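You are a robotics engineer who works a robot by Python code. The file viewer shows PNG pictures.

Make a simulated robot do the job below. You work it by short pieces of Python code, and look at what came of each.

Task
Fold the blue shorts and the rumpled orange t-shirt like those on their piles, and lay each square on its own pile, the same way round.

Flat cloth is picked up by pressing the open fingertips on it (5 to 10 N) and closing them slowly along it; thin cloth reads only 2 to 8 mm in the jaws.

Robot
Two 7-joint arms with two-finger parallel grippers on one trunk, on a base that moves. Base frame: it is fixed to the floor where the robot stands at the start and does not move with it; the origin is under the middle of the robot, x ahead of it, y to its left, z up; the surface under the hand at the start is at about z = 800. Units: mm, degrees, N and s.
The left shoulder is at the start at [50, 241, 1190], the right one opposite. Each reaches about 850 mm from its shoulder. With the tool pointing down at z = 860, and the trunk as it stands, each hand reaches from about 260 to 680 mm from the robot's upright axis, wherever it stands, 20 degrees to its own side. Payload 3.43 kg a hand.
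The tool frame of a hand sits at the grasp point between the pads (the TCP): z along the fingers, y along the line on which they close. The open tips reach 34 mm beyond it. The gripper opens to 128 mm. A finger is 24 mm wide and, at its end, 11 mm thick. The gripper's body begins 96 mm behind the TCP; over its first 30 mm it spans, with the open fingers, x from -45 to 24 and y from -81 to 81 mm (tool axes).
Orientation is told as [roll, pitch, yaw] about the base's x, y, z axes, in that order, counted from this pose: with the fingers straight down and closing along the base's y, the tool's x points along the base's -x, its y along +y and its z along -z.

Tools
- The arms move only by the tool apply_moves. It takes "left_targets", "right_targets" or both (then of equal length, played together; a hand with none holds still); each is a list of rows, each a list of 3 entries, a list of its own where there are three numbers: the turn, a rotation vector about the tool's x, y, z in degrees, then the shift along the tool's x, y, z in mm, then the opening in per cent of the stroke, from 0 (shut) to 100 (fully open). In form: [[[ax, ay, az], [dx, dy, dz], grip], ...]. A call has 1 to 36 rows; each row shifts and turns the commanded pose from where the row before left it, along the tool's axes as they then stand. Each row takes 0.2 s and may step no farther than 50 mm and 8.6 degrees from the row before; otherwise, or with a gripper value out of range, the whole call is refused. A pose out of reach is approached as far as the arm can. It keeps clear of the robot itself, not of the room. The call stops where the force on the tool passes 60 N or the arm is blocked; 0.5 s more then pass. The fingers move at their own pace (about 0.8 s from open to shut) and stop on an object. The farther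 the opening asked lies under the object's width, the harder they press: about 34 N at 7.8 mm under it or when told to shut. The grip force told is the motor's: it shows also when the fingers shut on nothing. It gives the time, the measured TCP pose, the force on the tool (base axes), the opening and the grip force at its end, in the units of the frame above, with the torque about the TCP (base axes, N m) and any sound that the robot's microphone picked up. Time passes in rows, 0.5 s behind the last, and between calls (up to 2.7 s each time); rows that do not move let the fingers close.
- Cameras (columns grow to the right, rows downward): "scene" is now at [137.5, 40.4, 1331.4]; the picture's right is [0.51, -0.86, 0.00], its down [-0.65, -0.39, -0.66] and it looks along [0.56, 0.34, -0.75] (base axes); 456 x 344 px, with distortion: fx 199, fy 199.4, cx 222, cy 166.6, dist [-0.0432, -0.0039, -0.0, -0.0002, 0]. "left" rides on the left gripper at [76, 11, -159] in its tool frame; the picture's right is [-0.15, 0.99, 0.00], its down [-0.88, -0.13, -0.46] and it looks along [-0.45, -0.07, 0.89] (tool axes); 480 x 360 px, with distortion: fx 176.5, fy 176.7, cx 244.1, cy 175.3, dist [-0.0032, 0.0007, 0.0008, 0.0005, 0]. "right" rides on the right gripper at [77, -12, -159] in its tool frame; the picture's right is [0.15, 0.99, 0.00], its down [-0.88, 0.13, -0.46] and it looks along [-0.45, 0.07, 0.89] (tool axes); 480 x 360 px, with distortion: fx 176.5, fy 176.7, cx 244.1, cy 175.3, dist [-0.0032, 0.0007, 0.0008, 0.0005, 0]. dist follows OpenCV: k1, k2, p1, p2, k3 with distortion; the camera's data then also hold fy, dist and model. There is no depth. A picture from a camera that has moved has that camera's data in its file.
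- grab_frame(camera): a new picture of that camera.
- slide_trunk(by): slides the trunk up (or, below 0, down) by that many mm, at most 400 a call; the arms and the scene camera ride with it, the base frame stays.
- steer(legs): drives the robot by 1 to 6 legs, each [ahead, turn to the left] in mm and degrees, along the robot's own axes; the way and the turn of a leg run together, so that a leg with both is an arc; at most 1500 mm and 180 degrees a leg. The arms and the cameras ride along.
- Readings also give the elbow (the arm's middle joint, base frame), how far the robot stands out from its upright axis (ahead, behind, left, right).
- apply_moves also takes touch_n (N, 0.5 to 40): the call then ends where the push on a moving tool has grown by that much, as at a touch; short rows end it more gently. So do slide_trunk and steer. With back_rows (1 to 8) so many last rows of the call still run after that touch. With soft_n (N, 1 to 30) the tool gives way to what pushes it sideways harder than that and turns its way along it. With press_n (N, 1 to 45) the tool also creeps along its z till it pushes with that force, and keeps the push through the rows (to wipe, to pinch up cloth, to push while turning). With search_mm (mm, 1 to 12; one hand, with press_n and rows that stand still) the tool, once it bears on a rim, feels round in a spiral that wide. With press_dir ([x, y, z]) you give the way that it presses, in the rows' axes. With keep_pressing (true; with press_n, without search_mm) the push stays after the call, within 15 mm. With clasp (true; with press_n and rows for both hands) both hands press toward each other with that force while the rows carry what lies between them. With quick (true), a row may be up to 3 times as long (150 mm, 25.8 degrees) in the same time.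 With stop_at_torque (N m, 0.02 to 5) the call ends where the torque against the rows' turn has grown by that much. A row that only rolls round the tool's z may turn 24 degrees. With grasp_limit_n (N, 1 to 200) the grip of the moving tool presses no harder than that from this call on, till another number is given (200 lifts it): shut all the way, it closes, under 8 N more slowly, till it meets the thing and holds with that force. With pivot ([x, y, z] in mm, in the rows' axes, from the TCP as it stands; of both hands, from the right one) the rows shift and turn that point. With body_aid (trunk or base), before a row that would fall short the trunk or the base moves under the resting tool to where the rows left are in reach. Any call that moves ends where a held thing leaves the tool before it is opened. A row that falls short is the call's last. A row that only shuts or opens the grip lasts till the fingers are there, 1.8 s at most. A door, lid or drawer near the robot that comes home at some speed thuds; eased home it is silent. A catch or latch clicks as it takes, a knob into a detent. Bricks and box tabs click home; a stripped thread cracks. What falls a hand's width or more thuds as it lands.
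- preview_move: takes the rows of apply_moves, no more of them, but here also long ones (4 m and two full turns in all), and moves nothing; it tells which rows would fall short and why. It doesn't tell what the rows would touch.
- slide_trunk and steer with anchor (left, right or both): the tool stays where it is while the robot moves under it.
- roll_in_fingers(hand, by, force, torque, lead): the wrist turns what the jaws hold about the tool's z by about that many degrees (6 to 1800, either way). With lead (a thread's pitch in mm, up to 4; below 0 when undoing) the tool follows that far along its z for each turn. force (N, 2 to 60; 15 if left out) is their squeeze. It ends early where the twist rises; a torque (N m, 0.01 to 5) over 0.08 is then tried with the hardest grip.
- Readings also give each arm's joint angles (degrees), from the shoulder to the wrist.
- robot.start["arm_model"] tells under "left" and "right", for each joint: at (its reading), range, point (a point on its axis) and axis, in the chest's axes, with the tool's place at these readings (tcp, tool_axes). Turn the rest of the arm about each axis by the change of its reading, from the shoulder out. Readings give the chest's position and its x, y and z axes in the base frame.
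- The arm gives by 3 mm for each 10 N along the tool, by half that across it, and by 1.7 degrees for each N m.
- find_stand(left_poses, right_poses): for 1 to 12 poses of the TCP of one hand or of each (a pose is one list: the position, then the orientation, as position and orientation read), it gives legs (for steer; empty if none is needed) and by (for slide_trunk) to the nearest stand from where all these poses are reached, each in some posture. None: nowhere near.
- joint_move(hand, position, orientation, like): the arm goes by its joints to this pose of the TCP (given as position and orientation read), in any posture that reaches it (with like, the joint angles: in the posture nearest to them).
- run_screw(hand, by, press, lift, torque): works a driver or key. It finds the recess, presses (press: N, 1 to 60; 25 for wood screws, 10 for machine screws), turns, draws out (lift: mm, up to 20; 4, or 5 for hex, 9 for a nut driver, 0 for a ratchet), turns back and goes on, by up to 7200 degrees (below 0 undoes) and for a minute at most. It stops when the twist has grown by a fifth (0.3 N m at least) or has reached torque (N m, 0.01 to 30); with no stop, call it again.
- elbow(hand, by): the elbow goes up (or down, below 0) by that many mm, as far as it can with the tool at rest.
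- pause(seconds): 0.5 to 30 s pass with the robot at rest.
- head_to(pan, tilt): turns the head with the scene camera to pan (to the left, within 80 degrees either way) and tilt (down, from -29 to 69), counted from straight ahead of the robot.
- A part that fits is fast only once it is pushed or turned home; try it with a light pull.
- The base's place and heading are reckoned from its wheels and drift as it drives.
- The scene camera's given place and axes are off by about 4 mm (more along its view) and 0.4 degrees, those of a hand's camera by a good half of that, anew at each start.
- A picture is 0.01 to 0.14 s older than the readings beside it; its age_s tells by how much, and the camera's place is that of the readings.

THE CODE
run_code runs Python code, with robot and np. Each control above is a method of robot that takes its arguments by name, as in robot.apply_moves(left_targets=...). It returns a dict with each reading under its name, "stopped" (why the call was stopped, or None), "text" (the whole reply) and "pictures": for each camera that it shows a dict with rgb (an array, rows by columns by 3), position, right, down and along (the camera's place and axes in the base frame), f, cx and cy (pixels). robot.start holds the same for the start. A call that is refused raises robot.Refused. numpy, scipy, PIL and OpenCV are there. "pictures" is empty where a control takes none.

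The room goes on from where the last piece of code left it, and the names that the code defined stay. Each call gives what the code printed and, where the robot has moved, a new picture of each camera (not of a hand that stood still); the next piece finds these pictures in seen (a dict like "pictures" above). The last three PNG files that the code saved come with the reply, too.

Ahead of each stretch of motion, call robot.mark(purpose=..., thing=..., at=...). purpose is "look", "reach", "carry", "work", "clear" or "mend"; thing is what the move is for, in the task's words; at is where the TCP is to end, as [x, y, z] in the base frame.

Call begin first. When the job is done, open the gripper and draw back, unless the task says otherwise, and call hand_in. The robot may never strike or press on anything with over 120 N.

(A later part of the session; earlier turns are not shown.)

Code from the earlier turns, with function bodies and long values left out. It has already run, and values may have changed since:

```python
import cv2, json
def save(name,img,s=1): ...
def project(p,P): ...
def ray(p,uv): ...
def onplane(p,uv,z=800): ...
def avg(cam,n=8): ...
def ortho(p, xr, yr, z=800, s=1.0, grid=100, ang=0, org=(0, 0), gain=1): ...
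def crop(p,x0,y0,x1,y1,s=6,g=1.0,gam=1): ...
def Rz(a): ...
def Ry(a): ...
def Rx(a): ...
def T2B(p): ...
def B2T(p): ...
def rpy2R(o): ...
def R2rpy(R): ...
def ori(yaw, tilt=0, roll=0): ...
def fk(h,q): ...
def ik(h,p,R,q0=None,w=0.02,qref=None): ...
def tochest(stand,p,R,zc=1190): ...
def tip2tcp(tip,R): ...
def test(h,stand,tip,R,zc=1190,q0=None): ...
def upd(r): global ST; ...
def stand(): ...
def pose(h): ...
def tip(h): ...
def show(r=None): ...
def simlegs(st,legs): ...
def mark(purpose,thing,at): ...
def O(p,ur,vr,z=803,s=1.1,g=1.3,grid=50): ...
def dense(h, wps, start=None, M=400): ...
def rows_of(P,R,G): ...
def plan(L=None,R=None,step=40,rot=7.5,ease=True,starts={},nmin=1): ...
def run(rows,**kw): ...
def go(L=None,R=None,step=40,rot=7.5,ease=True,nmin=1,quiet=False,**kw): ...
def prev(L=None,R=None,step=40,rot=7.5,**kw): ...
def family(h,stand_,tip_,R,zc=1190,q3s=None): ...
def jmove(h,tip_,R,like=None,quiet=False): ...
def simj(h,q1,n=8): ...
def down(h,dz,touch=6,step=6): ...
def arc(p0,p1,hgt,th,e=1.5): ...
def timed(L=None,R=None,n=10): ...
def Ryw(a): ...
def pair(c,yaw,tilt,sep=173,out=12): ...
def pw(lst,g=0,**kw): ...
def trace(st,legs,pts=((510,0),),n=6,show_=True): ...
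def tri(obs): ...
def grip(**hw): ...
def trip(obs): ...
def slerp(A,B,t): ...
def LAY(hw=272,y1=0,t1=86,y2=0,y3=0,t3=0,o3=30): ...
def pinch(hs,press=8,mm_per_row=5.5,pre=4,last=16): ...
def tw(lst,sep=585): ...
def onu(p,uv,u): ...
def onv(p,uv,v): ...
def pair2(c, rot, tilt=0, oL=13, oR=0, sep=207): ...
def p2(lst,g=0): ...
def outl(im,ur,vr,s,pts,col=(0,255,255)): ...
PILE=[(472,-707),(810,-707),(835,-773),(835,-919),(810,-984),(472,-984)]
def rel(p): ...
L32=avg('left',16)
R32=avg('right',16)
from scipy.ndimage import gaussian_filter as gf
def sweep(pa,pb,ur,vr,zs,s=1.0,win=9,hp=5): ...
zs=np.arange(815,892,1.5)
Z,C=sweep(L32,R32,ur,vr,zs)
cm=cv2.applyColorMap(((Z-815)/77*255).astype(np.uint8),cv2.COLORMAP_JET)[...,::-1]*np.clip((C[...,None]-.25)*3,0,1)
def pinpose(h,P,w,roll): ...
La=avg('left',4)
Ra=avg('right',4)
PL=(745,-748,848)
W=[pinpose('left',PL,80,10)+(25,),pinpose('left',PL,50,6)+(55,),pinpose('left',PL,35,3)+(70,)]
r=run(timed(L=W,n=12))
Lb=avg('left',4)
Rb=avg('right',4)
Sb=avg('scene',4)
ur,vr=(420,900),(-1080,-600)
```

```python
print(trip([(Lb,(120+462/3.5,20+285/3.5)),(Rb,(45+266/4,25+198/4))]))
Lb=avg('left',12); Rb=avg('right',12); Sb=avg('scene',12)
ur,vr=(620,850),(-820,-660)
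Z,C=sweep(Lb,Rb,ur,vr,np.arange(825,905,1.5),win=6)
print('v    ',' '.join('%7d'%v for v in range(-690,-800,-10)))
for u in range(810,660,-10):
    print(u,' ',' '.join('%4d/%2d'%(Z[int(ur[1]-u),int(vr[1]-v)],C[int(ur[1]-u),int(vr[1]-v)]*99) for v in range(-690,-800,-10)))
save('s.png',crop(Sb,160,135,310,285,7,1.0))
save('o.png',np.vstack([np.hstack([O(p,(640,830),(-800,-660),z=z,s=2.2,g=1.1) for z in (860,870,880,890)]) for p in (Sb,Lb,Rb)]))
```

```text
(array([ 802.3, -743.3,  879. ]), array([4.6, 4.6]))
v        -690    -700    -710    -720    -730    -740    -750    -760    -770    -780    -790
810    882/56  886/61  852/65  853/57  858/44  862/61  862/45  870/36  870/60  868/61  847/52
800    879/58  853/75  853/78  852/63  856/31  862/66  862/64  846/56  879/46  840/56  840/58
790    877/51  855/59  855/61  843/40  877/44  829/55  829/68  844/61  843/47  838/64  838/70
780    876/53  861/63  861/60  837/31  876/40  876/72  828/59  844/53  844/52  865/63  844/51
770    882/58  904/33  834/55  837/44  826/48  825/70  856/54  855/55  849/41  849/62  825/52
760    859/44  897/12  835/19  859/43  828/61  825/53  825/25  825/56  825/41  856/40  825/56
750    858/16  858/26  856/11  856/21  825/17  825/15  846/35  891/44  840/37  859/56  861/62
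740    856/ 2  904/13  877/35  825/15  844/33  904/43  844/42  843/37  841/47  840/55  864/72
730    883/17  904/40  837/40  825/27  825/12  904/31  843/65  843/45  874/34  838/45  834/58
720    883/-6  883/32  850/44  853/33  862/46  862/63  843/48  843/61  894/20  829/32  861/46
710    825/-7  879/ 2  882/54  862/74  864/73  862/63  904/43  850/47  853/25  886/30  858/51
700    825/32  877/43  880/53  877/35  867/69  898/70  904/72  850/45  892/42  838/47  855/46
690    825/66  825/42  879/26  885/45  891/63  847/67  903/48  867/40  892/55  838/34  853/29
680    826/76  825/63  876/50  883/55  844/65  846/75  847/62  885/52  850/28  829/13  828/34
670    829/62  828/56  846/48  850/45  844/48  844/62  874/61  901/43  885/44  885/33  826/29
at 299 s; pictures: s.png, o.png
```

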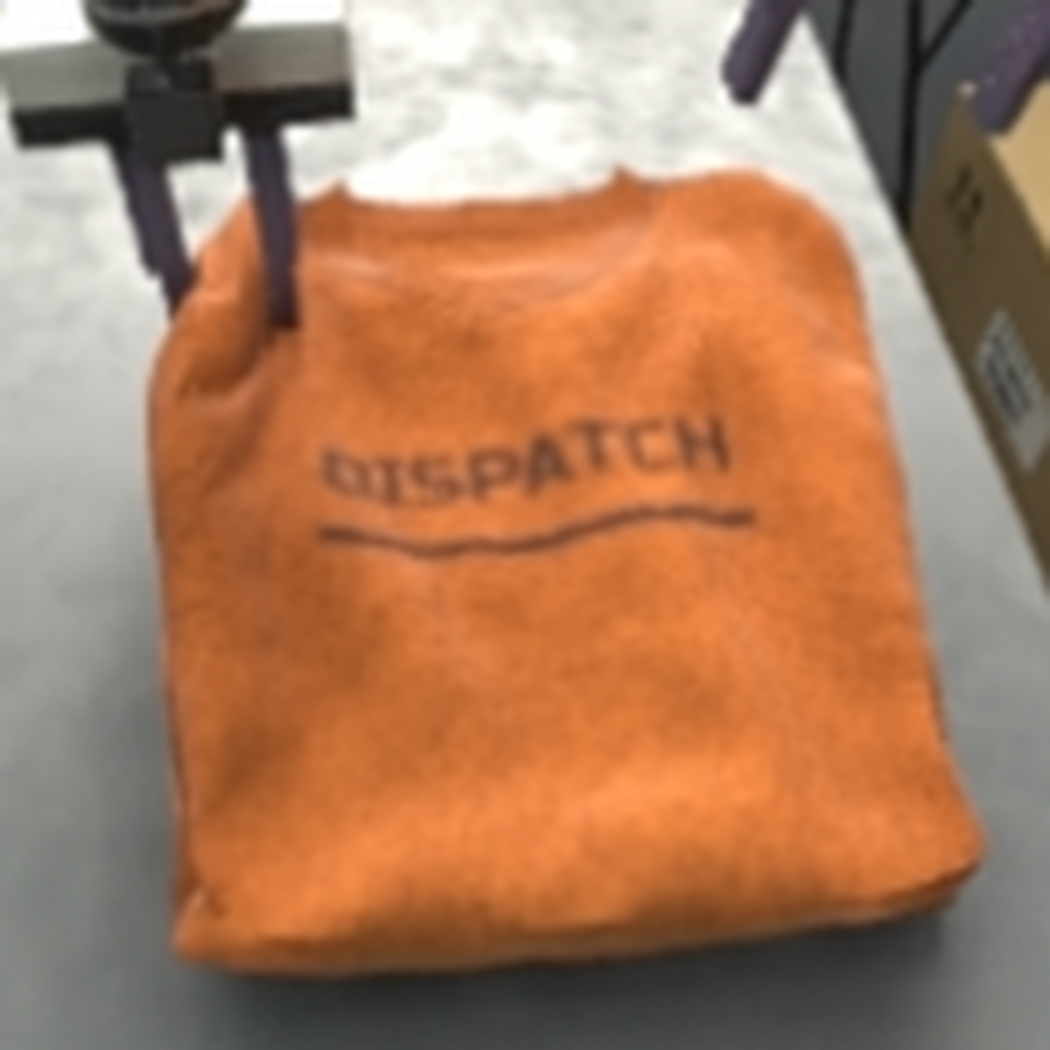

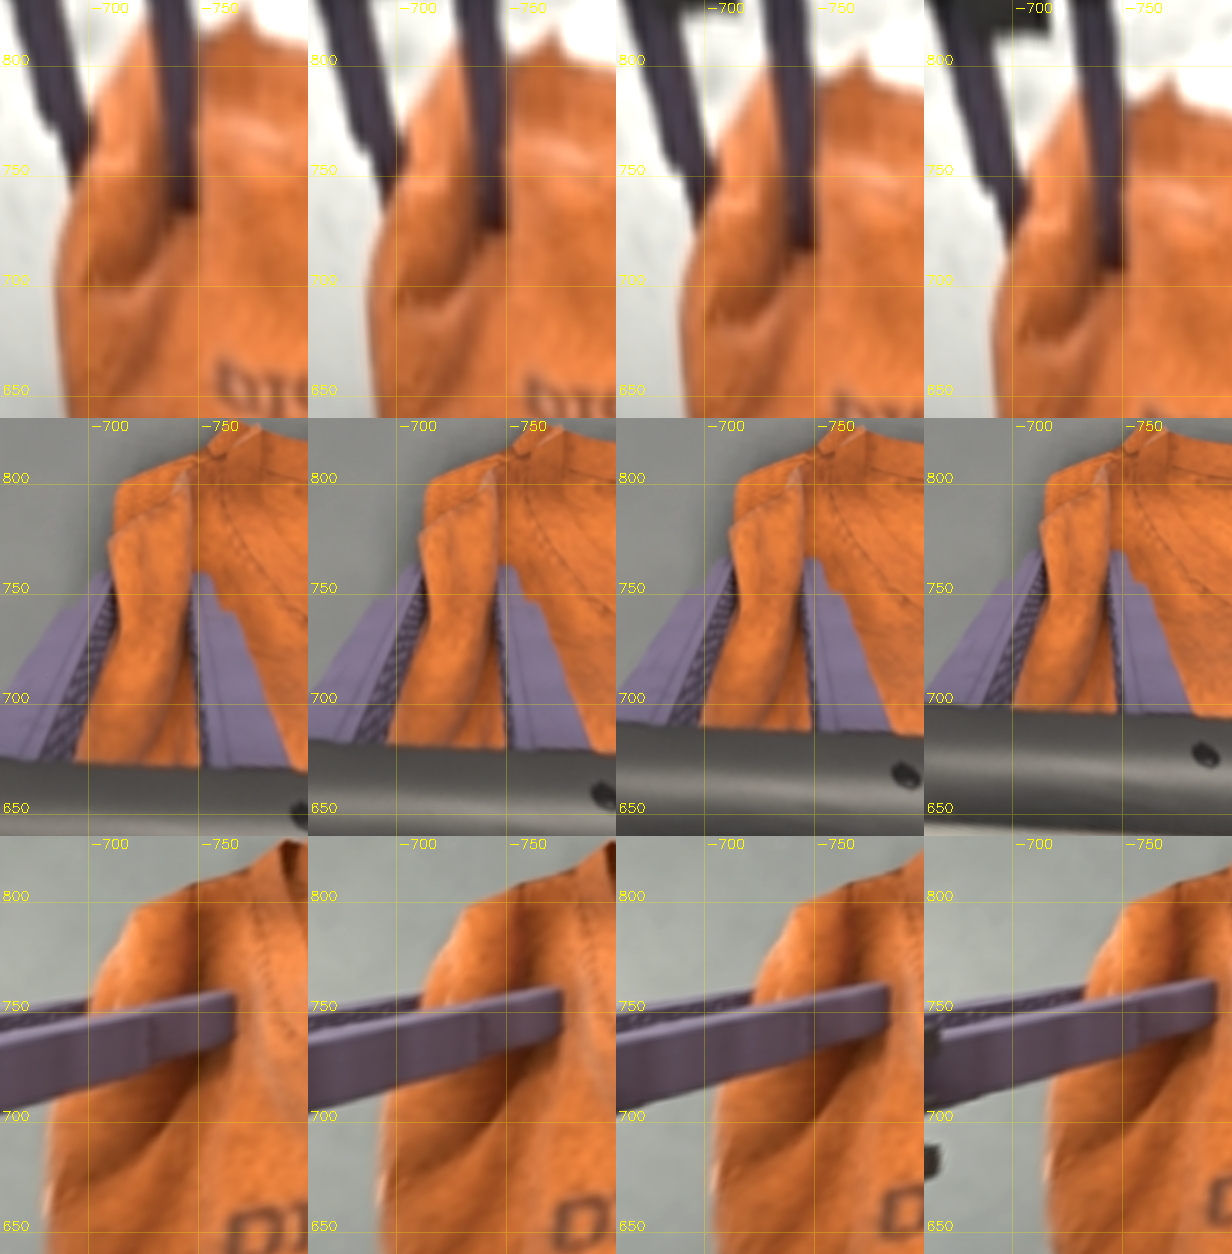

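```python
PL=(745,-748,849)
r=run(timed(L=[pinpose('left',PL,17,6)],n=3))
mark('clear','orange t-shirt: left shoulder',(735,-690,999))
r=go(L=[pinpose('left',(745,-752,860),36,6)+(1,),pinpose('left',(745,-758,890),60,8)+(2,),((735,-690,965),ori(179.9,0,10),100,3.2)],step=22)
Lc=avg('left',12); Rc=avg('right',12); Sc=avg('scene',12)
save('l.png',crop(Lc,195,40,415,220,5,1.1)); save('s.png',crop(Sc,160,135,310,285,7,1.0))
ur,vr=(420,900),(-1080,-600)
save('o.png',np.hstack([outl(O(p,ur,vr,z=855,s=1.3,g=1.1),ur,vr,1.3,PILE) for p in (Sc,Lc,Rc)]))
```

```text
t 302.0 stand [ 168.7 -764.3   -4.9] chest z 1184.0 out [690.0, 280.0, 440.0, 450.0]
left tip [ 734.3 -690.   962.5] z [ 0.   -0.17 -0.98] y [-0.   -0.98  0.17] F [-0.3, 0.6, -0.6] w 100.0 gf 0.1 q [ 86.  28. -75.  75. -91.  94.  52.] el [ 534. -426. 1169.]
right tip [ 738.4 -993.4  964.5] z [ 0.    0.21 -0.98] y [-0.   -0.98 -0.21] F [0.1, -2.0, -0.4] w 101.2 gf 0.1 q [ 89.  30. -79.  63. -85.  93.  29.] el [  466. -1169.  1184.]
  > left joints allow a turn about the tool's z of: [220.0, -120.0]
at 302 s; pictures: scene, left, l.png, s.png, o.png
```

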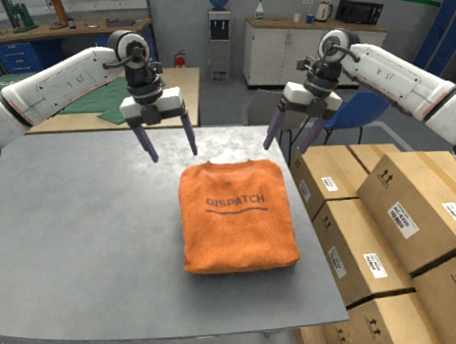

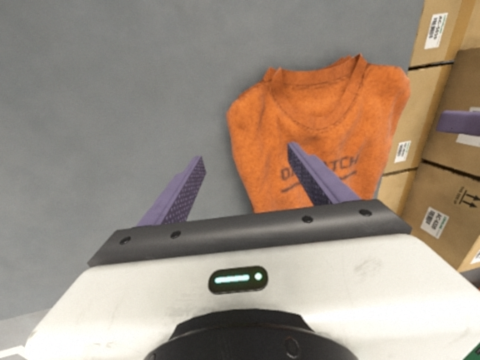

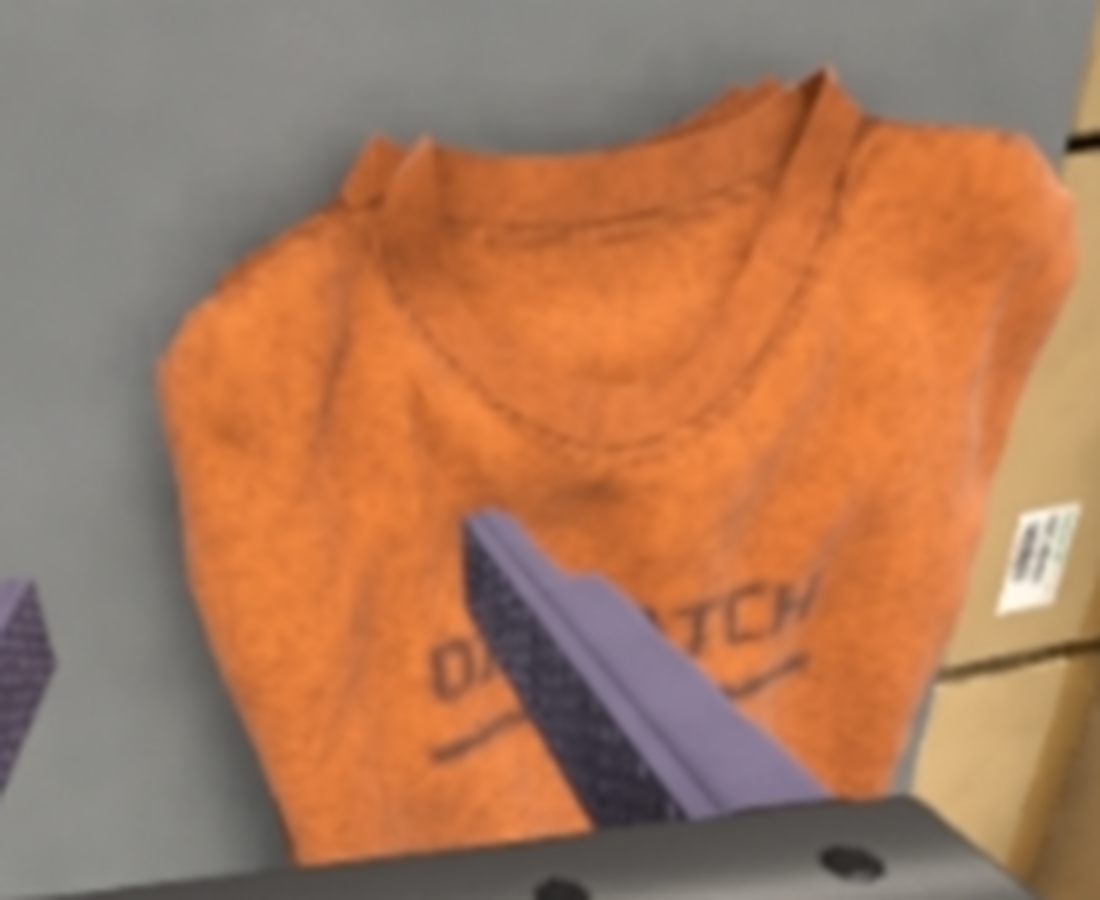

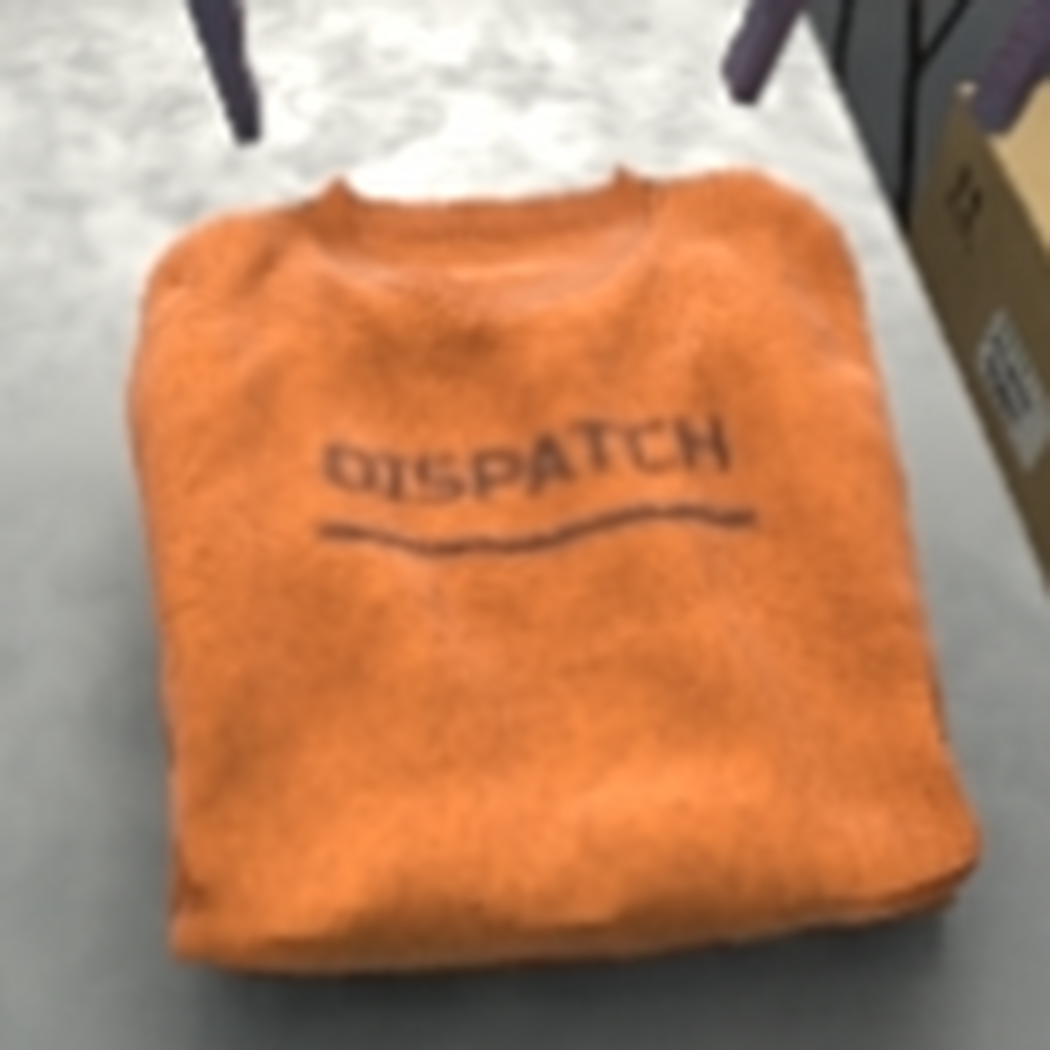

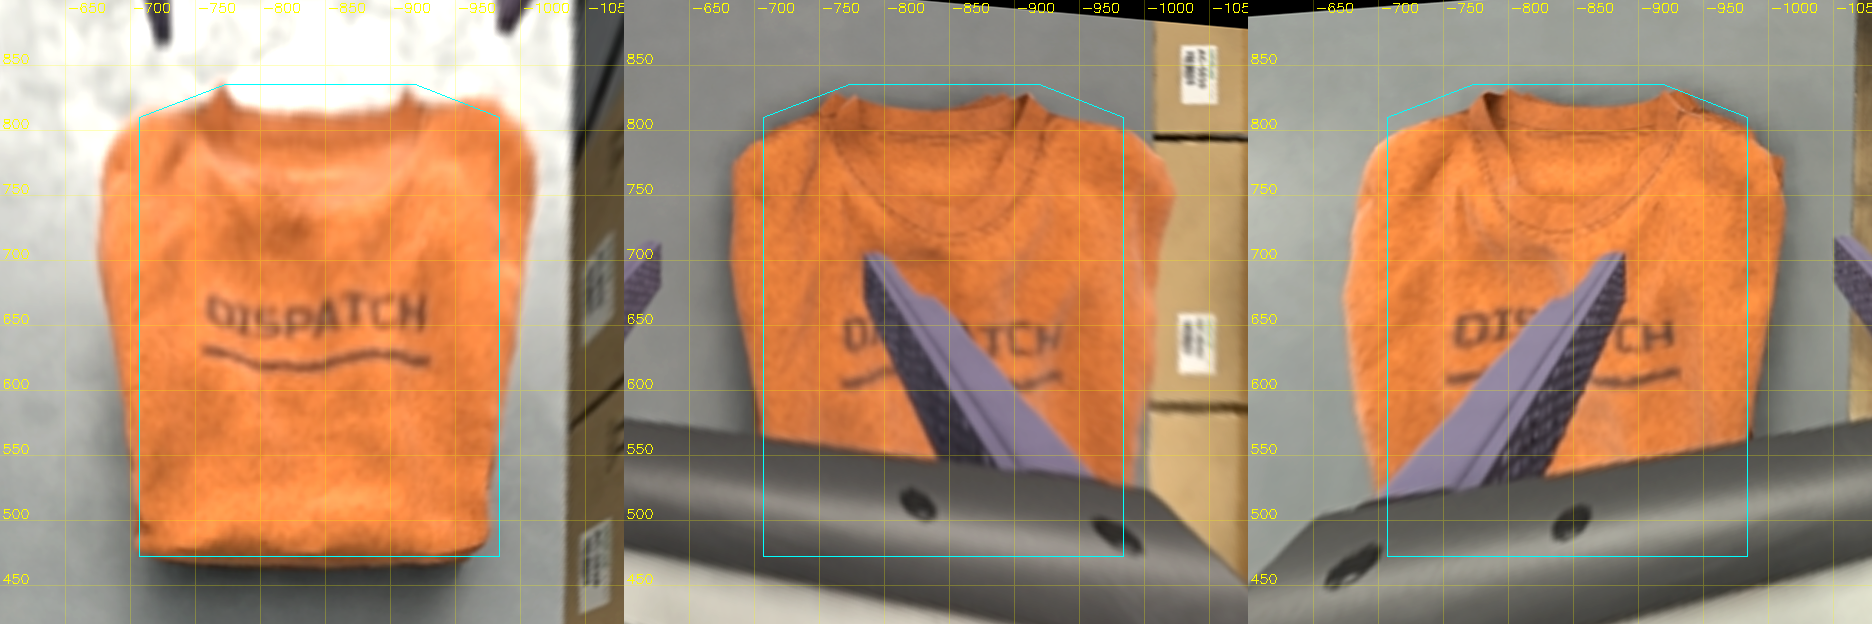

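```python
ur,vr=(580,850),(-1030,-640)
Z,C=sweep(Lc,Rc,ur,vr,np.arange(835,892,1.5),win=8)
print('v    ',' '.join('%7d'%v for v in range(-690,-1020,-20)))
for u in range(790,590,-20):
    print(u,' ',' '.join('%4d/%2d'%(Z[int(ur[1]-u),int(vr[1]-v)],C[int(ur[1]-u),int(vr[1]-v)]*99) for v in range(-690,-1020,-20)))
def edges(p,z,ur=(470,830),vr=(-1040,-640)):
    im=O(p,ur,vr,z=z,s=1,g=1,grid=0).astype(float); m=(im[...,0]>1.45*im[...,1])&(im[...,0]>2*im[...,2])&(im[...,0]>90)
    out={}
    for u in range(790,480,-30):
        c=np.where(m[ur[1]-u])[0]
        out[u]=(int(vr[1]-c.min()),int(vr[1]-c.max())) if len(c) else None
    return out
print('L',{u:e and e[0] for u,e in edges(Lc,852).items()}); print('R',{u:e and e[1] for u,e in edges(Rc,852).items()})
save('r.png',crop(Rc,170,45,300,225,6,1.1))
```

```text
v        -690    -710    -730    -750    -770    -790    -810    -830    -850    -870    -890    -910    -930    -950    -970    -990   -1010
790    853/79  859/63  862/70  848/43  845/50  839/36  838/53  841/46  839/29  860/55  848/58  847/38  851/55  854/51  866/61  862/59  889/-19
770    851/62  865/35  862/42  856/63  848/54  868/39  845/46  841/60  865/49  850/55  850/62  874/49  857/44  860/51  872/71  872/76  838/19
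750    857/50  881/39  865/43  859/49  860/65  857/42  847/22  851/63  850/65  859/62  860/46  842/54  841/43  866/49  872/58  872/62  871/54
730    857/71  853/30  871/32  860/44  862/53  859/57  862/73  863/58  862/38  863/38  866/61  868/59  869/36  871/63  872/49  871/28  839/69
710    859/59  872/40  871/52  865/53  862/46  859/32  860/54  863/67  866/45  869/44  869/45  871/36  871/55  874/50  865/29  869/41  845/74
690    862/58  875/23  874/56  863/52  875/42  857/18  857/43  853/35  869/45  845/24  869/46  871/47  872/43  874/54  872/30  874/45  848/66
670    866/66  860/50  835/22  863/45  859/40  881/21  880/24  844/29  838/23  854/14  845/22  868/43  868/36  872/50  872/52  869/48  835/33
650    868/74  878/19  877/49  865/45  862/57  856/40  856/18  857/ 9  859/16  865/16  865/50  865/62  863/49  872/33  874/50  871/49  836/37
630    871/83  839/33  850/37  865/55  863/71  866/62  856/16  890/ 1  884/ 4  868/34  865/70  866/68  860/64  845/34  874/46  874/49  869/31
610    871/88  871/59  841/29  866/35  866/40  856/31  859/ 9  839/16  883/ 2  835/25  880/57  869/59  859/51  844/31  872/44  860/36  850/31
L {790: -701, 760: -684, 730: -685, 700: -683, 670: -687, 640: -694, 610: -699, 580: -702, 550: -787, 520: None, 490: None}
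R {790: -990, 760: -1010, 730: -1011, 700: -1007, 670: -1003, 640: -997, 610: -992, 580: -986, 550: -936, 520: None, 490: None}
at 302 s; pictures: r.png
```

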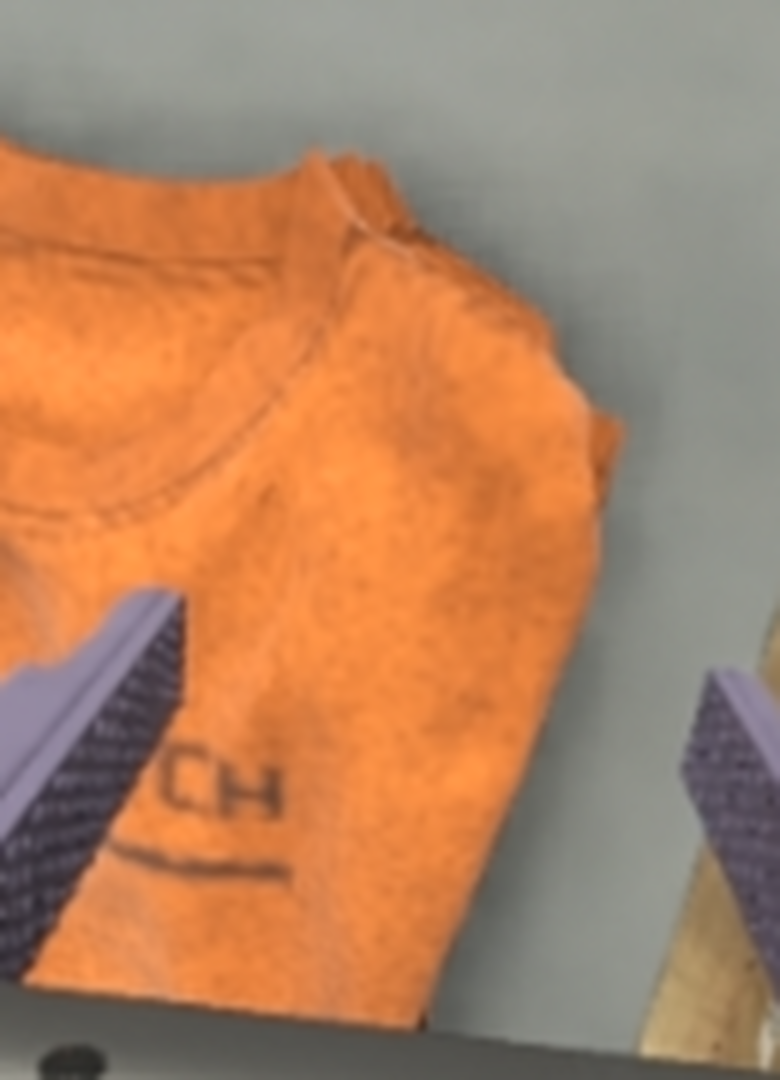

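```python
PL=np.array((708,-757,854.)); PR=np.array((742,-943,852.))
up=np.array([0,0,26.])
mark('reach','orange t-shirt: shoulders',pinpose('right',PR,96,12)[0]+[0,0,34])
r=go(L=[pinpose('left',PL+up,98,12)],R=[pinpose('right',PR+up,96,12)],quiet=True)
r=go(L=[pinpose('left',PL,98,12)],R=[pinpose('right',PR,96,12)],step=5,ease=False,touch_n=6)
if not r['stopped']:
    mark('work','orange t-shirt: tuck shoulders under',pinpose('right',PR,17,6)[0]+[0,0,34])
    WL=[pinpose('left',PL,72,12)+(26,),pinpose('left',PL,45,10)+(53,),pinpose('left',PL,17,8)+(81,)]
    WR=[pinpose('right',PR,70,14)+(26,),pinpose('right',PR,42,10)+(53,),pinpose('right',PR,17,8)+(81,)]
    r=run(timed(L=WL,R=WR,n=14)); show(r)
Ld=avg('left',4); Rd=avg('right',4); Sd=avg('scene',4)
save('l.png',np.hstack([crop(Ld,170,40,380,225,4,1.1),crop(Rd,100,40,310,225,4,1.1)])); save('s.png',crop(Sd,160,135,310,285,7,1.0))
```

```text
t 305.1 stand [ 168.7 -764.3   -4.9] chest z 1184.0 out [690.0, 280.0, 440.0, 440.0]
left tip [ 707.6 -709.7  844.6] z [-0.   -0.21 -0.98] y [-0.   -0.98  0.21] F [0.7, -0.2, 0.8] w 100.0 gf 0.0 q [ 74.  29. -79.  81. -98.  81.  55.] el [ 521. -418. 1109.]
right tip [ 742.8 -989.5  842.2] z [ 0.    0.21 -0.98] y [ 0.   -0.98 -0.21] F [-1.0, -1.2, -0.7] w 97.1 gf 0.0 q [ 78.  28. -82.  60. -89.  81.  25.] el [  464. -1162.  1128.]
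  > left joints allow a turn about the tool's z of: [220.0, -120.0]
  > right joints allow a turn about the tool's z of: [140.0, -190.0]
t 308.7 stand [ 168.7 -764.3   -4.9] chest z 1184.0 out [690.0, 280.0, 400.0, 410.0]
left tip [ 707.9 -748.2  853. ] z [-0.   -0.14 -0.99] y [-0.01 -0.99  0.14] F [0.3, -0.3, 0.0] w 16.3 gf 2.9 q [ 76.  20. -80.  76. -99.  84.  58.] el [ 537. -463. 1118.]
right tip [ 741.3 -951.5  851.1] z [-0.    0.14 -0.99] y [-0.   -0.99 -0.14] F [0.1, -0.4, -0.9] w 16.8 gf 1.4 q [ 80.  23. -84.  61. -92.  83.  32.] el [  480. -1135.  1136.]
  > left joints allow a turn about the tool's z of: [230.0, -110.0]
  > right joints allow a turn about the tool's z of: [140.0, -200.0]
at 309 s; pictures: scene, right, left, l.png, s.png
```

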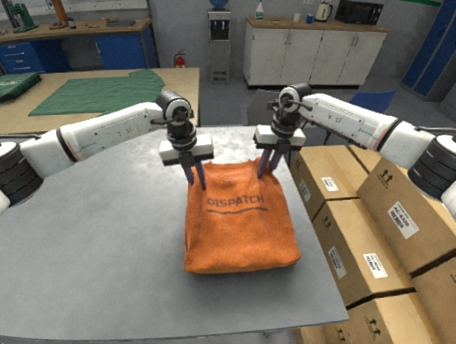

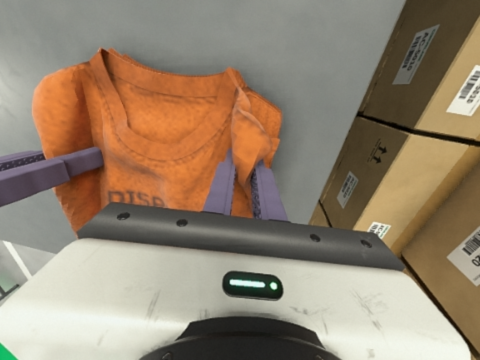

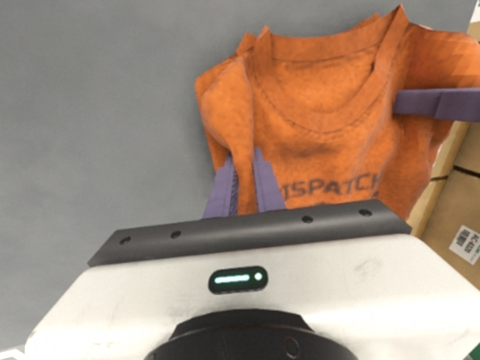

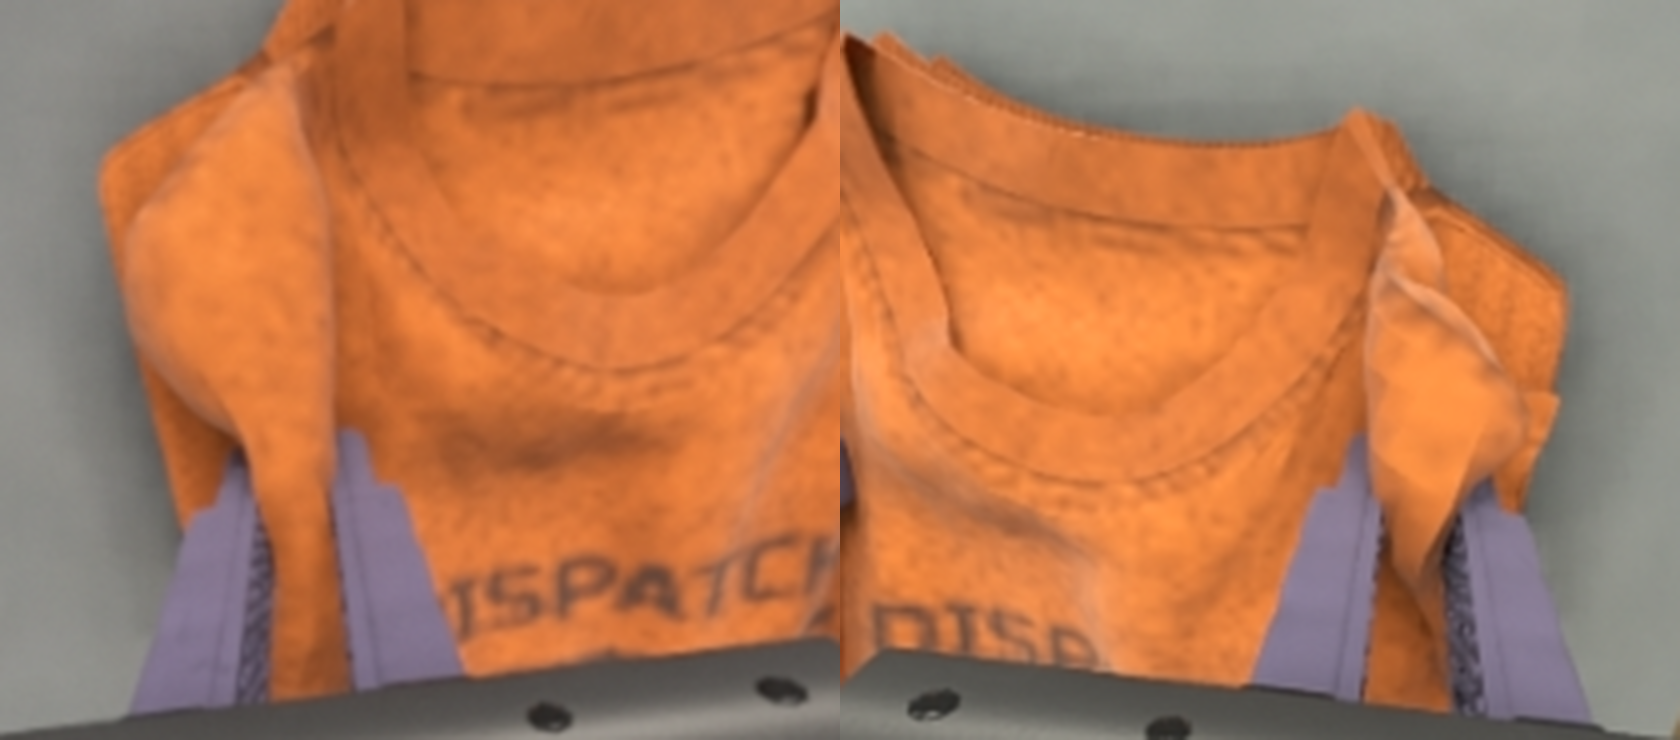

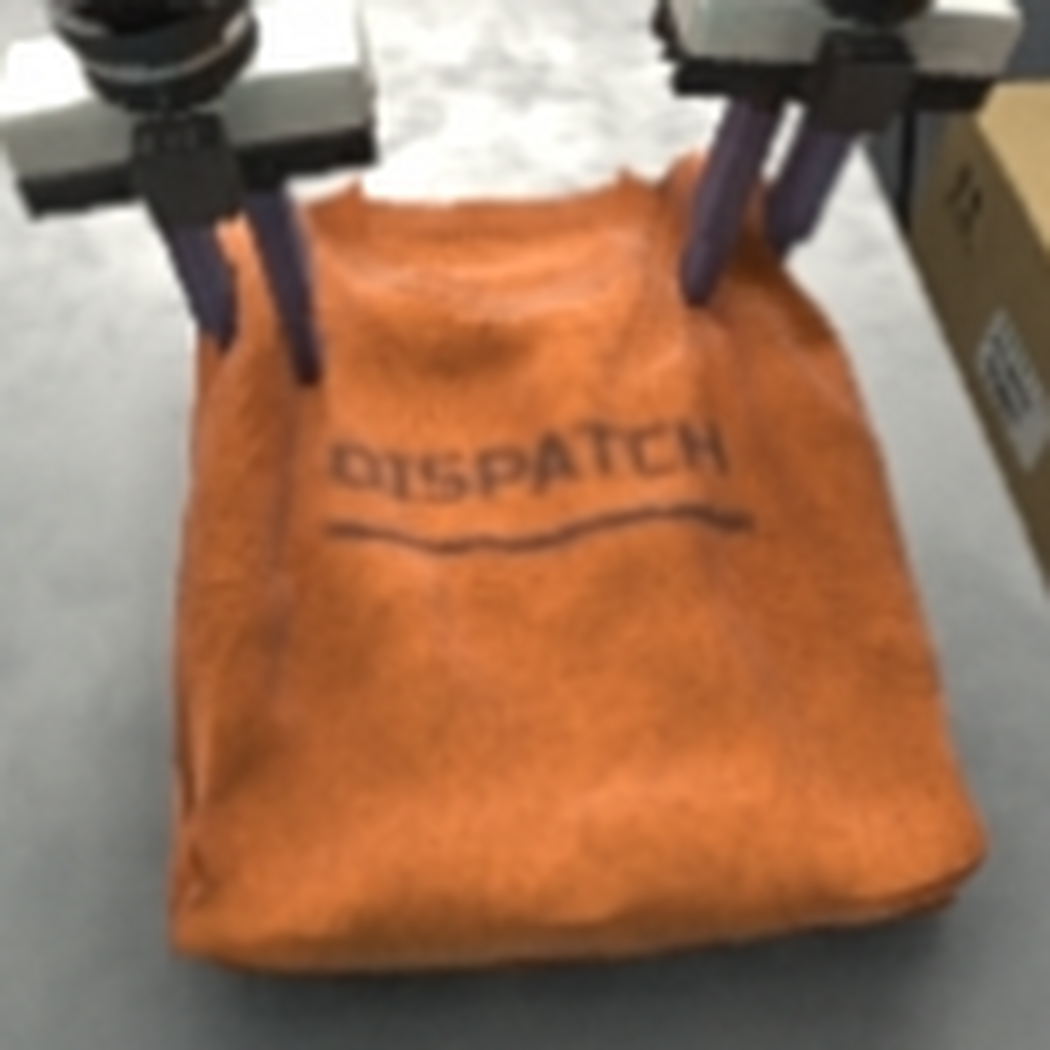

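```python
mark('clear','orange t-shirt',(735,-993,999))
r=go(L=[pinpose('left',PL+[0,-3,10],36,8)+(1,),pinpose('left',PL+[0,-7,40],60,10)+(2,),((715,-690,965),ori(179.9,0,12),110,3.2)],
     R=[pinpose('right',PR+[0,3,10],36,8)+(1,),pinpose('right',PR+[0,7,40],60,10)+(2,),((720,-1000,965),ori(-179.9,0,-12),110,3.2)],step=22)
Le=avg('left',12); Re=avg('right',12); Se=avg('scene',12)
save('l.png',np.hstack([crop(Le,195,30,415,220,4,1.1),crop(Re,70,30,290,220,4,1.1)])); save('s.png',crop(Se,160,135,310,285,7,1.0))
ur,vr=(420,900),(-1080,-600)
save('o.png',np.hstack([outl(O(p,ur,vr,z=855,s=1.3,g=1.1),ur,vr,1.3,PILE) for p in (Se,Le,Re)]))
print('L',{u:e and e[0] for u,e in edges(Le,852).items()}); print('R',{u:e and e[1] for u,e in edges(Re,852).items()})
ur,vr=(580,850),(-1030,-640)
Z,C=sweep(Le,Re,ur,vr,np.arange(835,900,1.5),win=8)
print('v    ',' '.join('%7d'%v for v in range(-690,-1020,-20)))
for u in range(790,590,-20):
    print(u,' ',' '.join('%4d/%2d'%(Z[int(ur[1]-u),int(vr[1]-v)],C[int(ur[1]-u),int(vr[1]-v)]*99) for v in range(-690,-1020,-20)))
```

```text
t 310.6 stand [ 168.7 -764.3   -4.9] chest z 1184.0 out [670.0, 280.0, 460.0, 470.0]
left tip [ 714.7 -689.2  965. ] z [-0.   -0.2  -0.98] y [-0.   -0.98  0.2 ] F [1.2, -1.7, -0.3] w 109.5 gf 0.2 q [ 84.  31. -73.  82. -90.  94.  55.] el [ 527. -409. 1163.]
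right tip [  720. -1000.   965.] z [ 0.    0.21 -0.98] y [ 0.   -0.98 -0.21] F [0.2, 0.3, -1.9] w 110.3 gf 0.1 q [ 88.  34. -78.  70. -85.  94.  31.] el [  454. -1188.  1181.]
  > left joints allow a turn about the tool's z of: [220.0, -110.0]
  > right joints allow a turn about the tool's z of: [140.0, -200.0]
L {790: -705, 760: -676, 730: -674, 700: -678, 670: -684, 640: -689, 610: -696, 580: -702, 550: -705, 520: -822, 490: None}
R {790: -990, 760: -991, 730: -991, 700: -995, 670: -996, 640: -993, 610: -989, 580: -987, 550: -987, 520: -882, 490: None}
v        -690    -710    -730    -750    -770    -790    -810    -830    -850    -870    -890    -910    -930    -950    -970    -990   -1010
790    838/70  844/66  850/36  895/25  847/43  838/56  838/75  839/71  839/65  838/74  838/55  844/50  862/30  875/36  887/47  884/21  857/32
770    835/57  845/29  860/30  857/58  850/47  848/38  878/35  839/68  841/54  850/70  850/56  850/41  850/30  887/39  893/52  835/33  845/37
750    842/29  872/44  866/42  863/61  863/43  862/36  865/34  851/61  850/71  854/65  857/51  839/48  874/39  875/36  893/36  892/39  874/44
730    899/38  866/34  868/71  865/71  863/63  863/70  866/67  863/62  860/59  862/53  862/67  859/55  838/49  841/54  839/62  856/43  866/38
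710    899/30  868/60  868/79  863/68  862/75  862/62  892/54  868/70  869/77  869/74  865/66  859/45  865/57  878/41  839/59  881/57  862/42
690    863/49  868/75  862/59  857/63  856/57  854/43  853/74  854/67  859/39  869/49  866/37  868/56  868/49  878/61  878/63  853/80  853/65
670    865/68  871/62  862/45  859/54  856/73  835/46  881/29  853/33  899/18  847/19  844/14  866/50  865/40  835/57  880/39  875/36  892/28
650    866/77  875/55  874/37  862/71  860/66  863/40  851/23  842/31  842/22  872/16  863/41  863/75  850/45  835/39  878/36  898/50  839/28
630    869/82  877/44  868/36  865/73  862/82  865/80  853/24  866/ 7  877/ 7  896/19  862/71  863/82  859/70  886/29  877/34  874/39  845/26
610    871/86  872/41  869/38  866/70  866/68  875/59  856/14  835/ 7  835/11  835/17  857/56  863/62  856/71  862/46  863/29  850/31  857/29
at 311 s; pictures: scene, right, left, l.png, s.png, o.png
```

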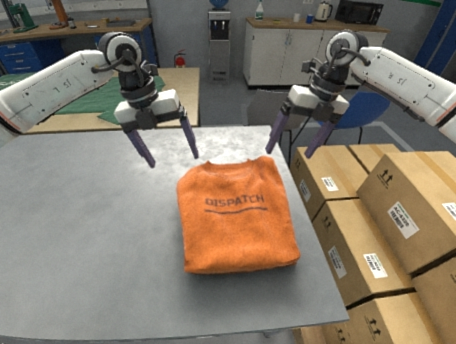

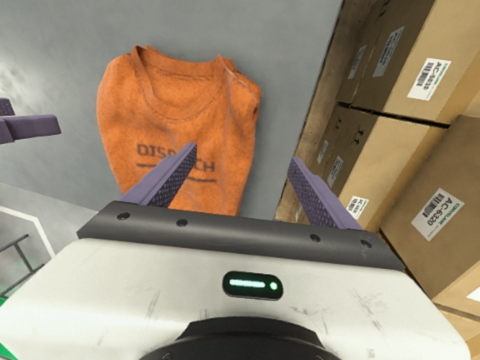

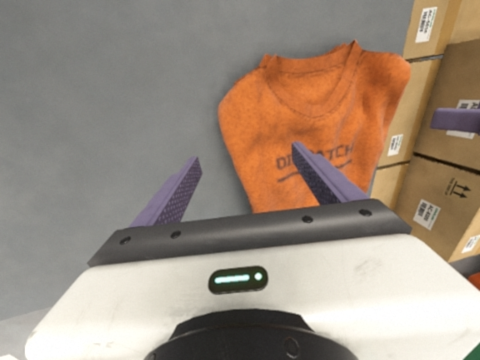

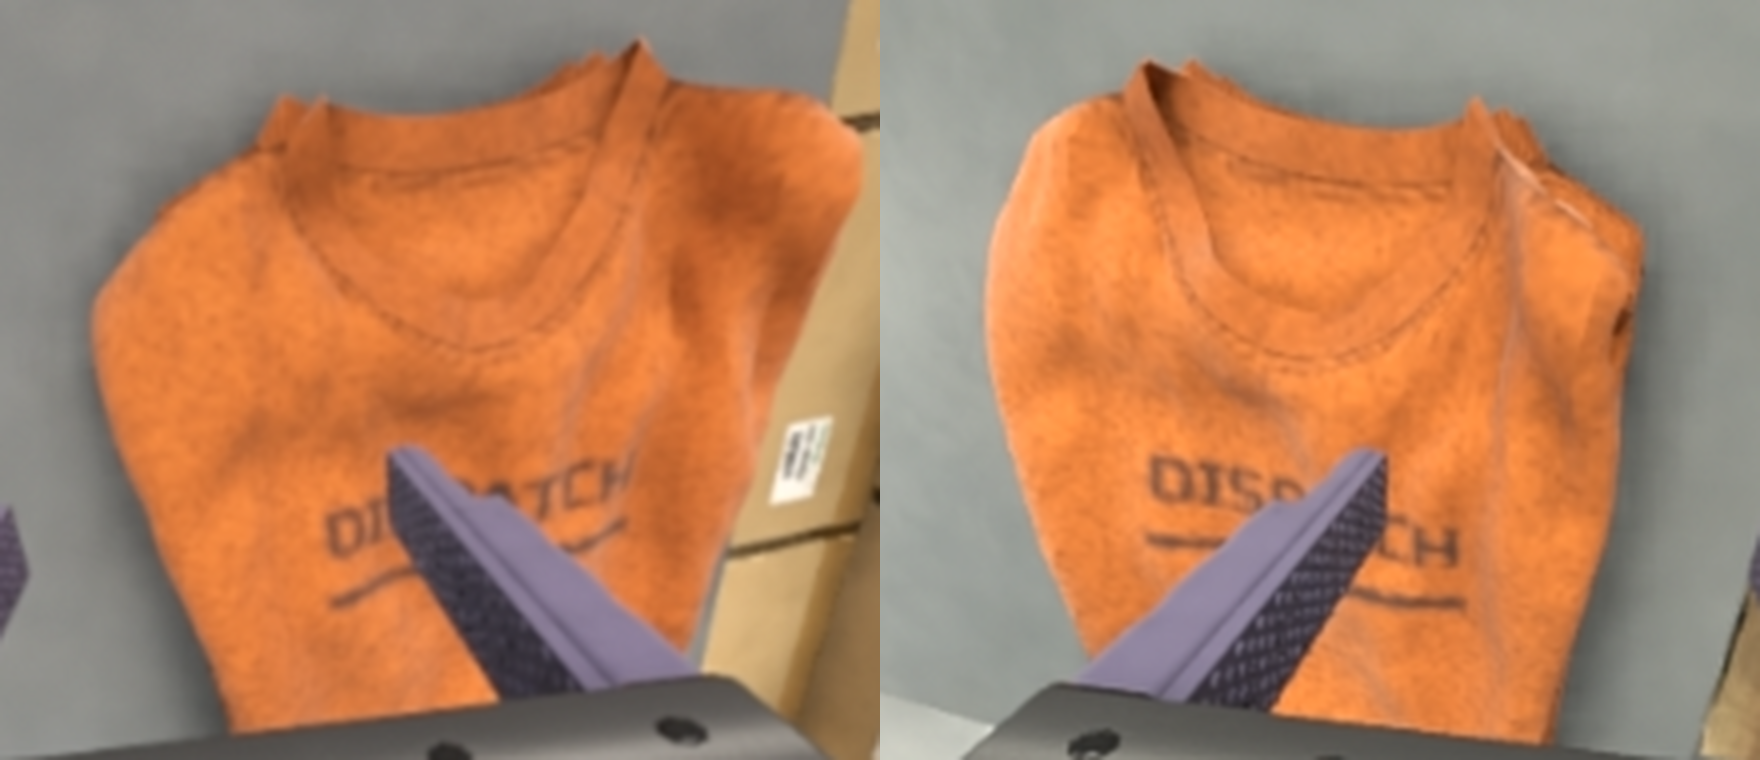

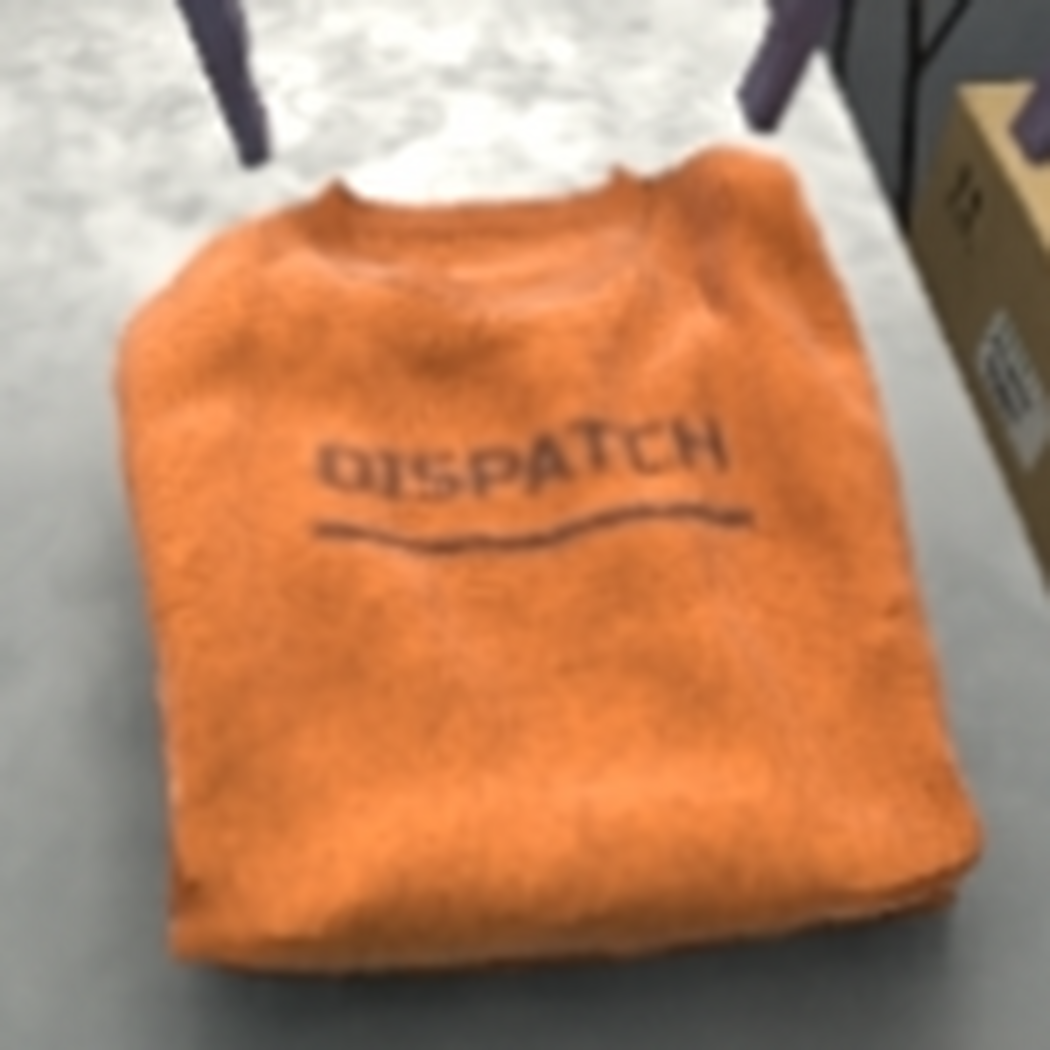

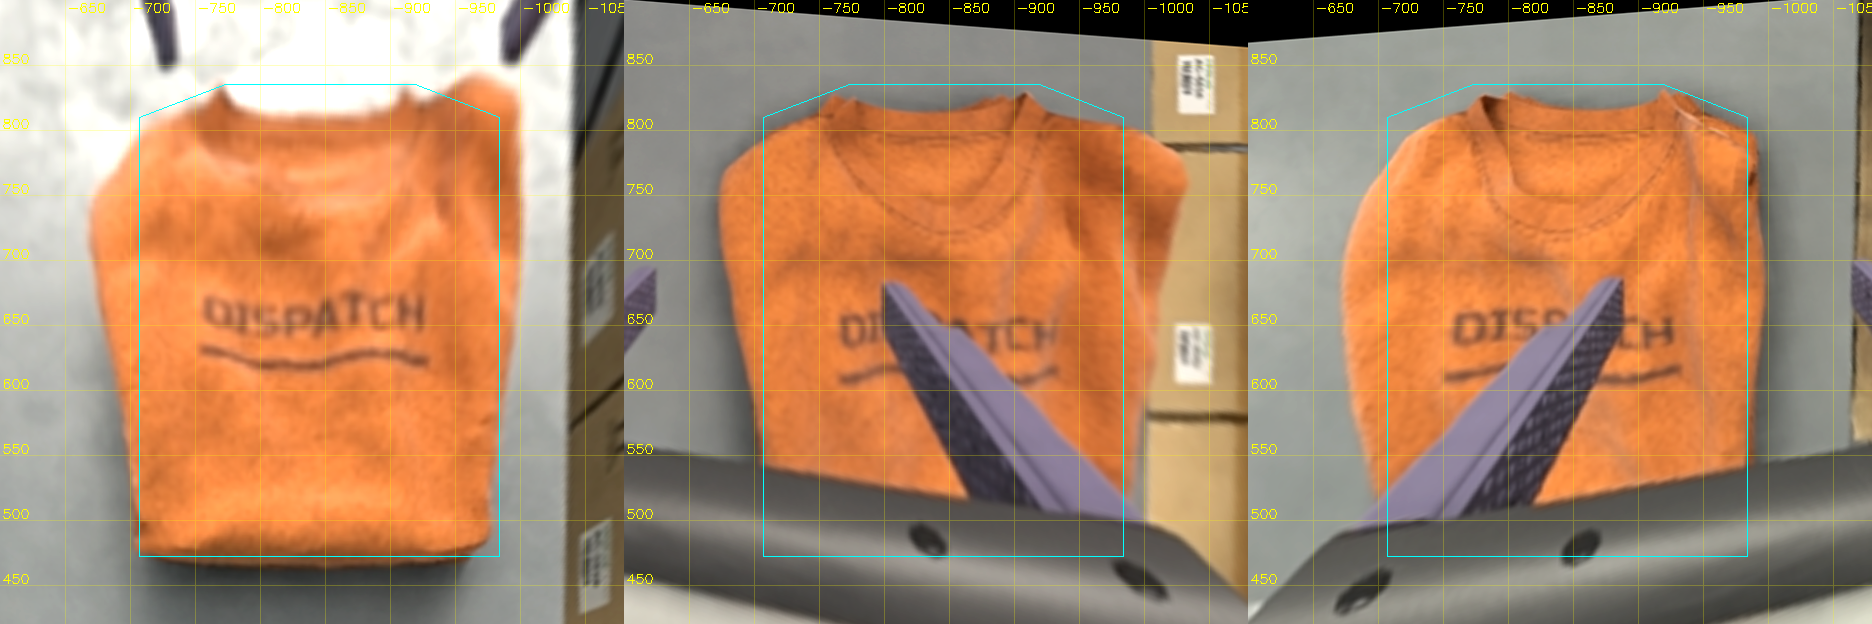

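```python
PL=np.array((750,-748,849.))
mark('reach','orange t-shirt: shoulders',pinpose('left',PL,98,11)[0]+[0,0,34])
RR=ori(-179.9,0,0)
r=go(L=[pinpose('left',PL+[0,0,24],98,11)],R=[((766,-967,903),RR,8)],quiet=True)
r=go(L=[pinpose('left',PL,98,11)],R=[((766,-968,882),RR,8)],step=5,ease=False,touch_n=6)
if not r['stopped']:
    mark('work','orange t-shirt: tuck left shoulder, flatten right shoulder',pinpose('left',PL,17,6)[0]+[0,0,34])
    WL=[pinpose('left',PL,76,11)+(22,),pinpose('left',PL,48,8)+(50,),pinpose('left',PL,17,6)+(81,)]
    r=run(timed(L=WL,R=[((766,-971,853),RR,8)],n=14)); show(r)
Ld=avg('left',4); Rd=avg('right',4); Sd=avg('scene',4)
save('l.png',np.hstack([crop(Ld,170,40,380,225,4,1.1),crop(Rd,100,40,310,225,4,1.1)])); save('s.png',crop(Sd,160,135,310,285,7,1.0))
```

```text
t 313.4 stand [ 168.7 -764.3   -4.9] chest z 1184.0 out [710.0, 280.0, 420.0, 370.0]
left tip [ 750.1 -700.   840.3] z [ 0.01 -0.19 -0.98] y [-0.   -0.98  0.19] F [0.4, 0.0, 1.1] w 98.4 gf 0.4 q [ 75.  24. -78.  68. -98.  82.  46.] el [ 530. -442. 1112.]
right tip [ 766.3 -967.8  882.7] z [-0. -0. -1.] y [ 0. -1.  0.] F [-0.3, 0.3, -0.2] w 7.1 gf 0.0 q [ 85.  16. -87.  50. -95.  89.  30.] el [  497. -1099.  1161.]
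  > left joints allow a turn about the tool's z of: [210.0, -130.0]
  > right joints allow a turn about the tool's z of: [140.0, -200.0]
STOPPED: stopped in row 14 (left hand): the held thing left the tool; the commanded pose is now the measured one
t 317.6 stand [ 168.7 -764.3   -4.9] chest z 1183.9 out [710.0, 280.0, 370.0, 370.0]
left tip [ 750.8 -738.   849.4] z [-0.   -0.1  -0.99] y [ 0.   -0.99  0.1 ] F [-0.5, 1.4, 1.7] w 17.3 gf 2.0 q [ 78.  15. -80.  61. -99.  85.  50.] el [ 543. -492. 1124.]
right tip [ 766.7 -970.3  853.4] z [ 0.01 -0.   -1.  ] y [-0. -1.  0.] F [0.0, -0.2, -0.7] w 7.1 gf 0.1 q [ 83.  16. -87.  50. -96.  86.  29.] el [  494. -1100.  1146.]
  > left joints allow a turn about the tool's z of: [220.0, -120.0]
  > right joints allow a turn about the tool's z of: [140.0, -200.0]
  > stopped in row 14 (left hand): the held thing left the tool; the commanded pose is now the measured one
at 318 s; pictures: scene, right, left, l.png, s.png
```

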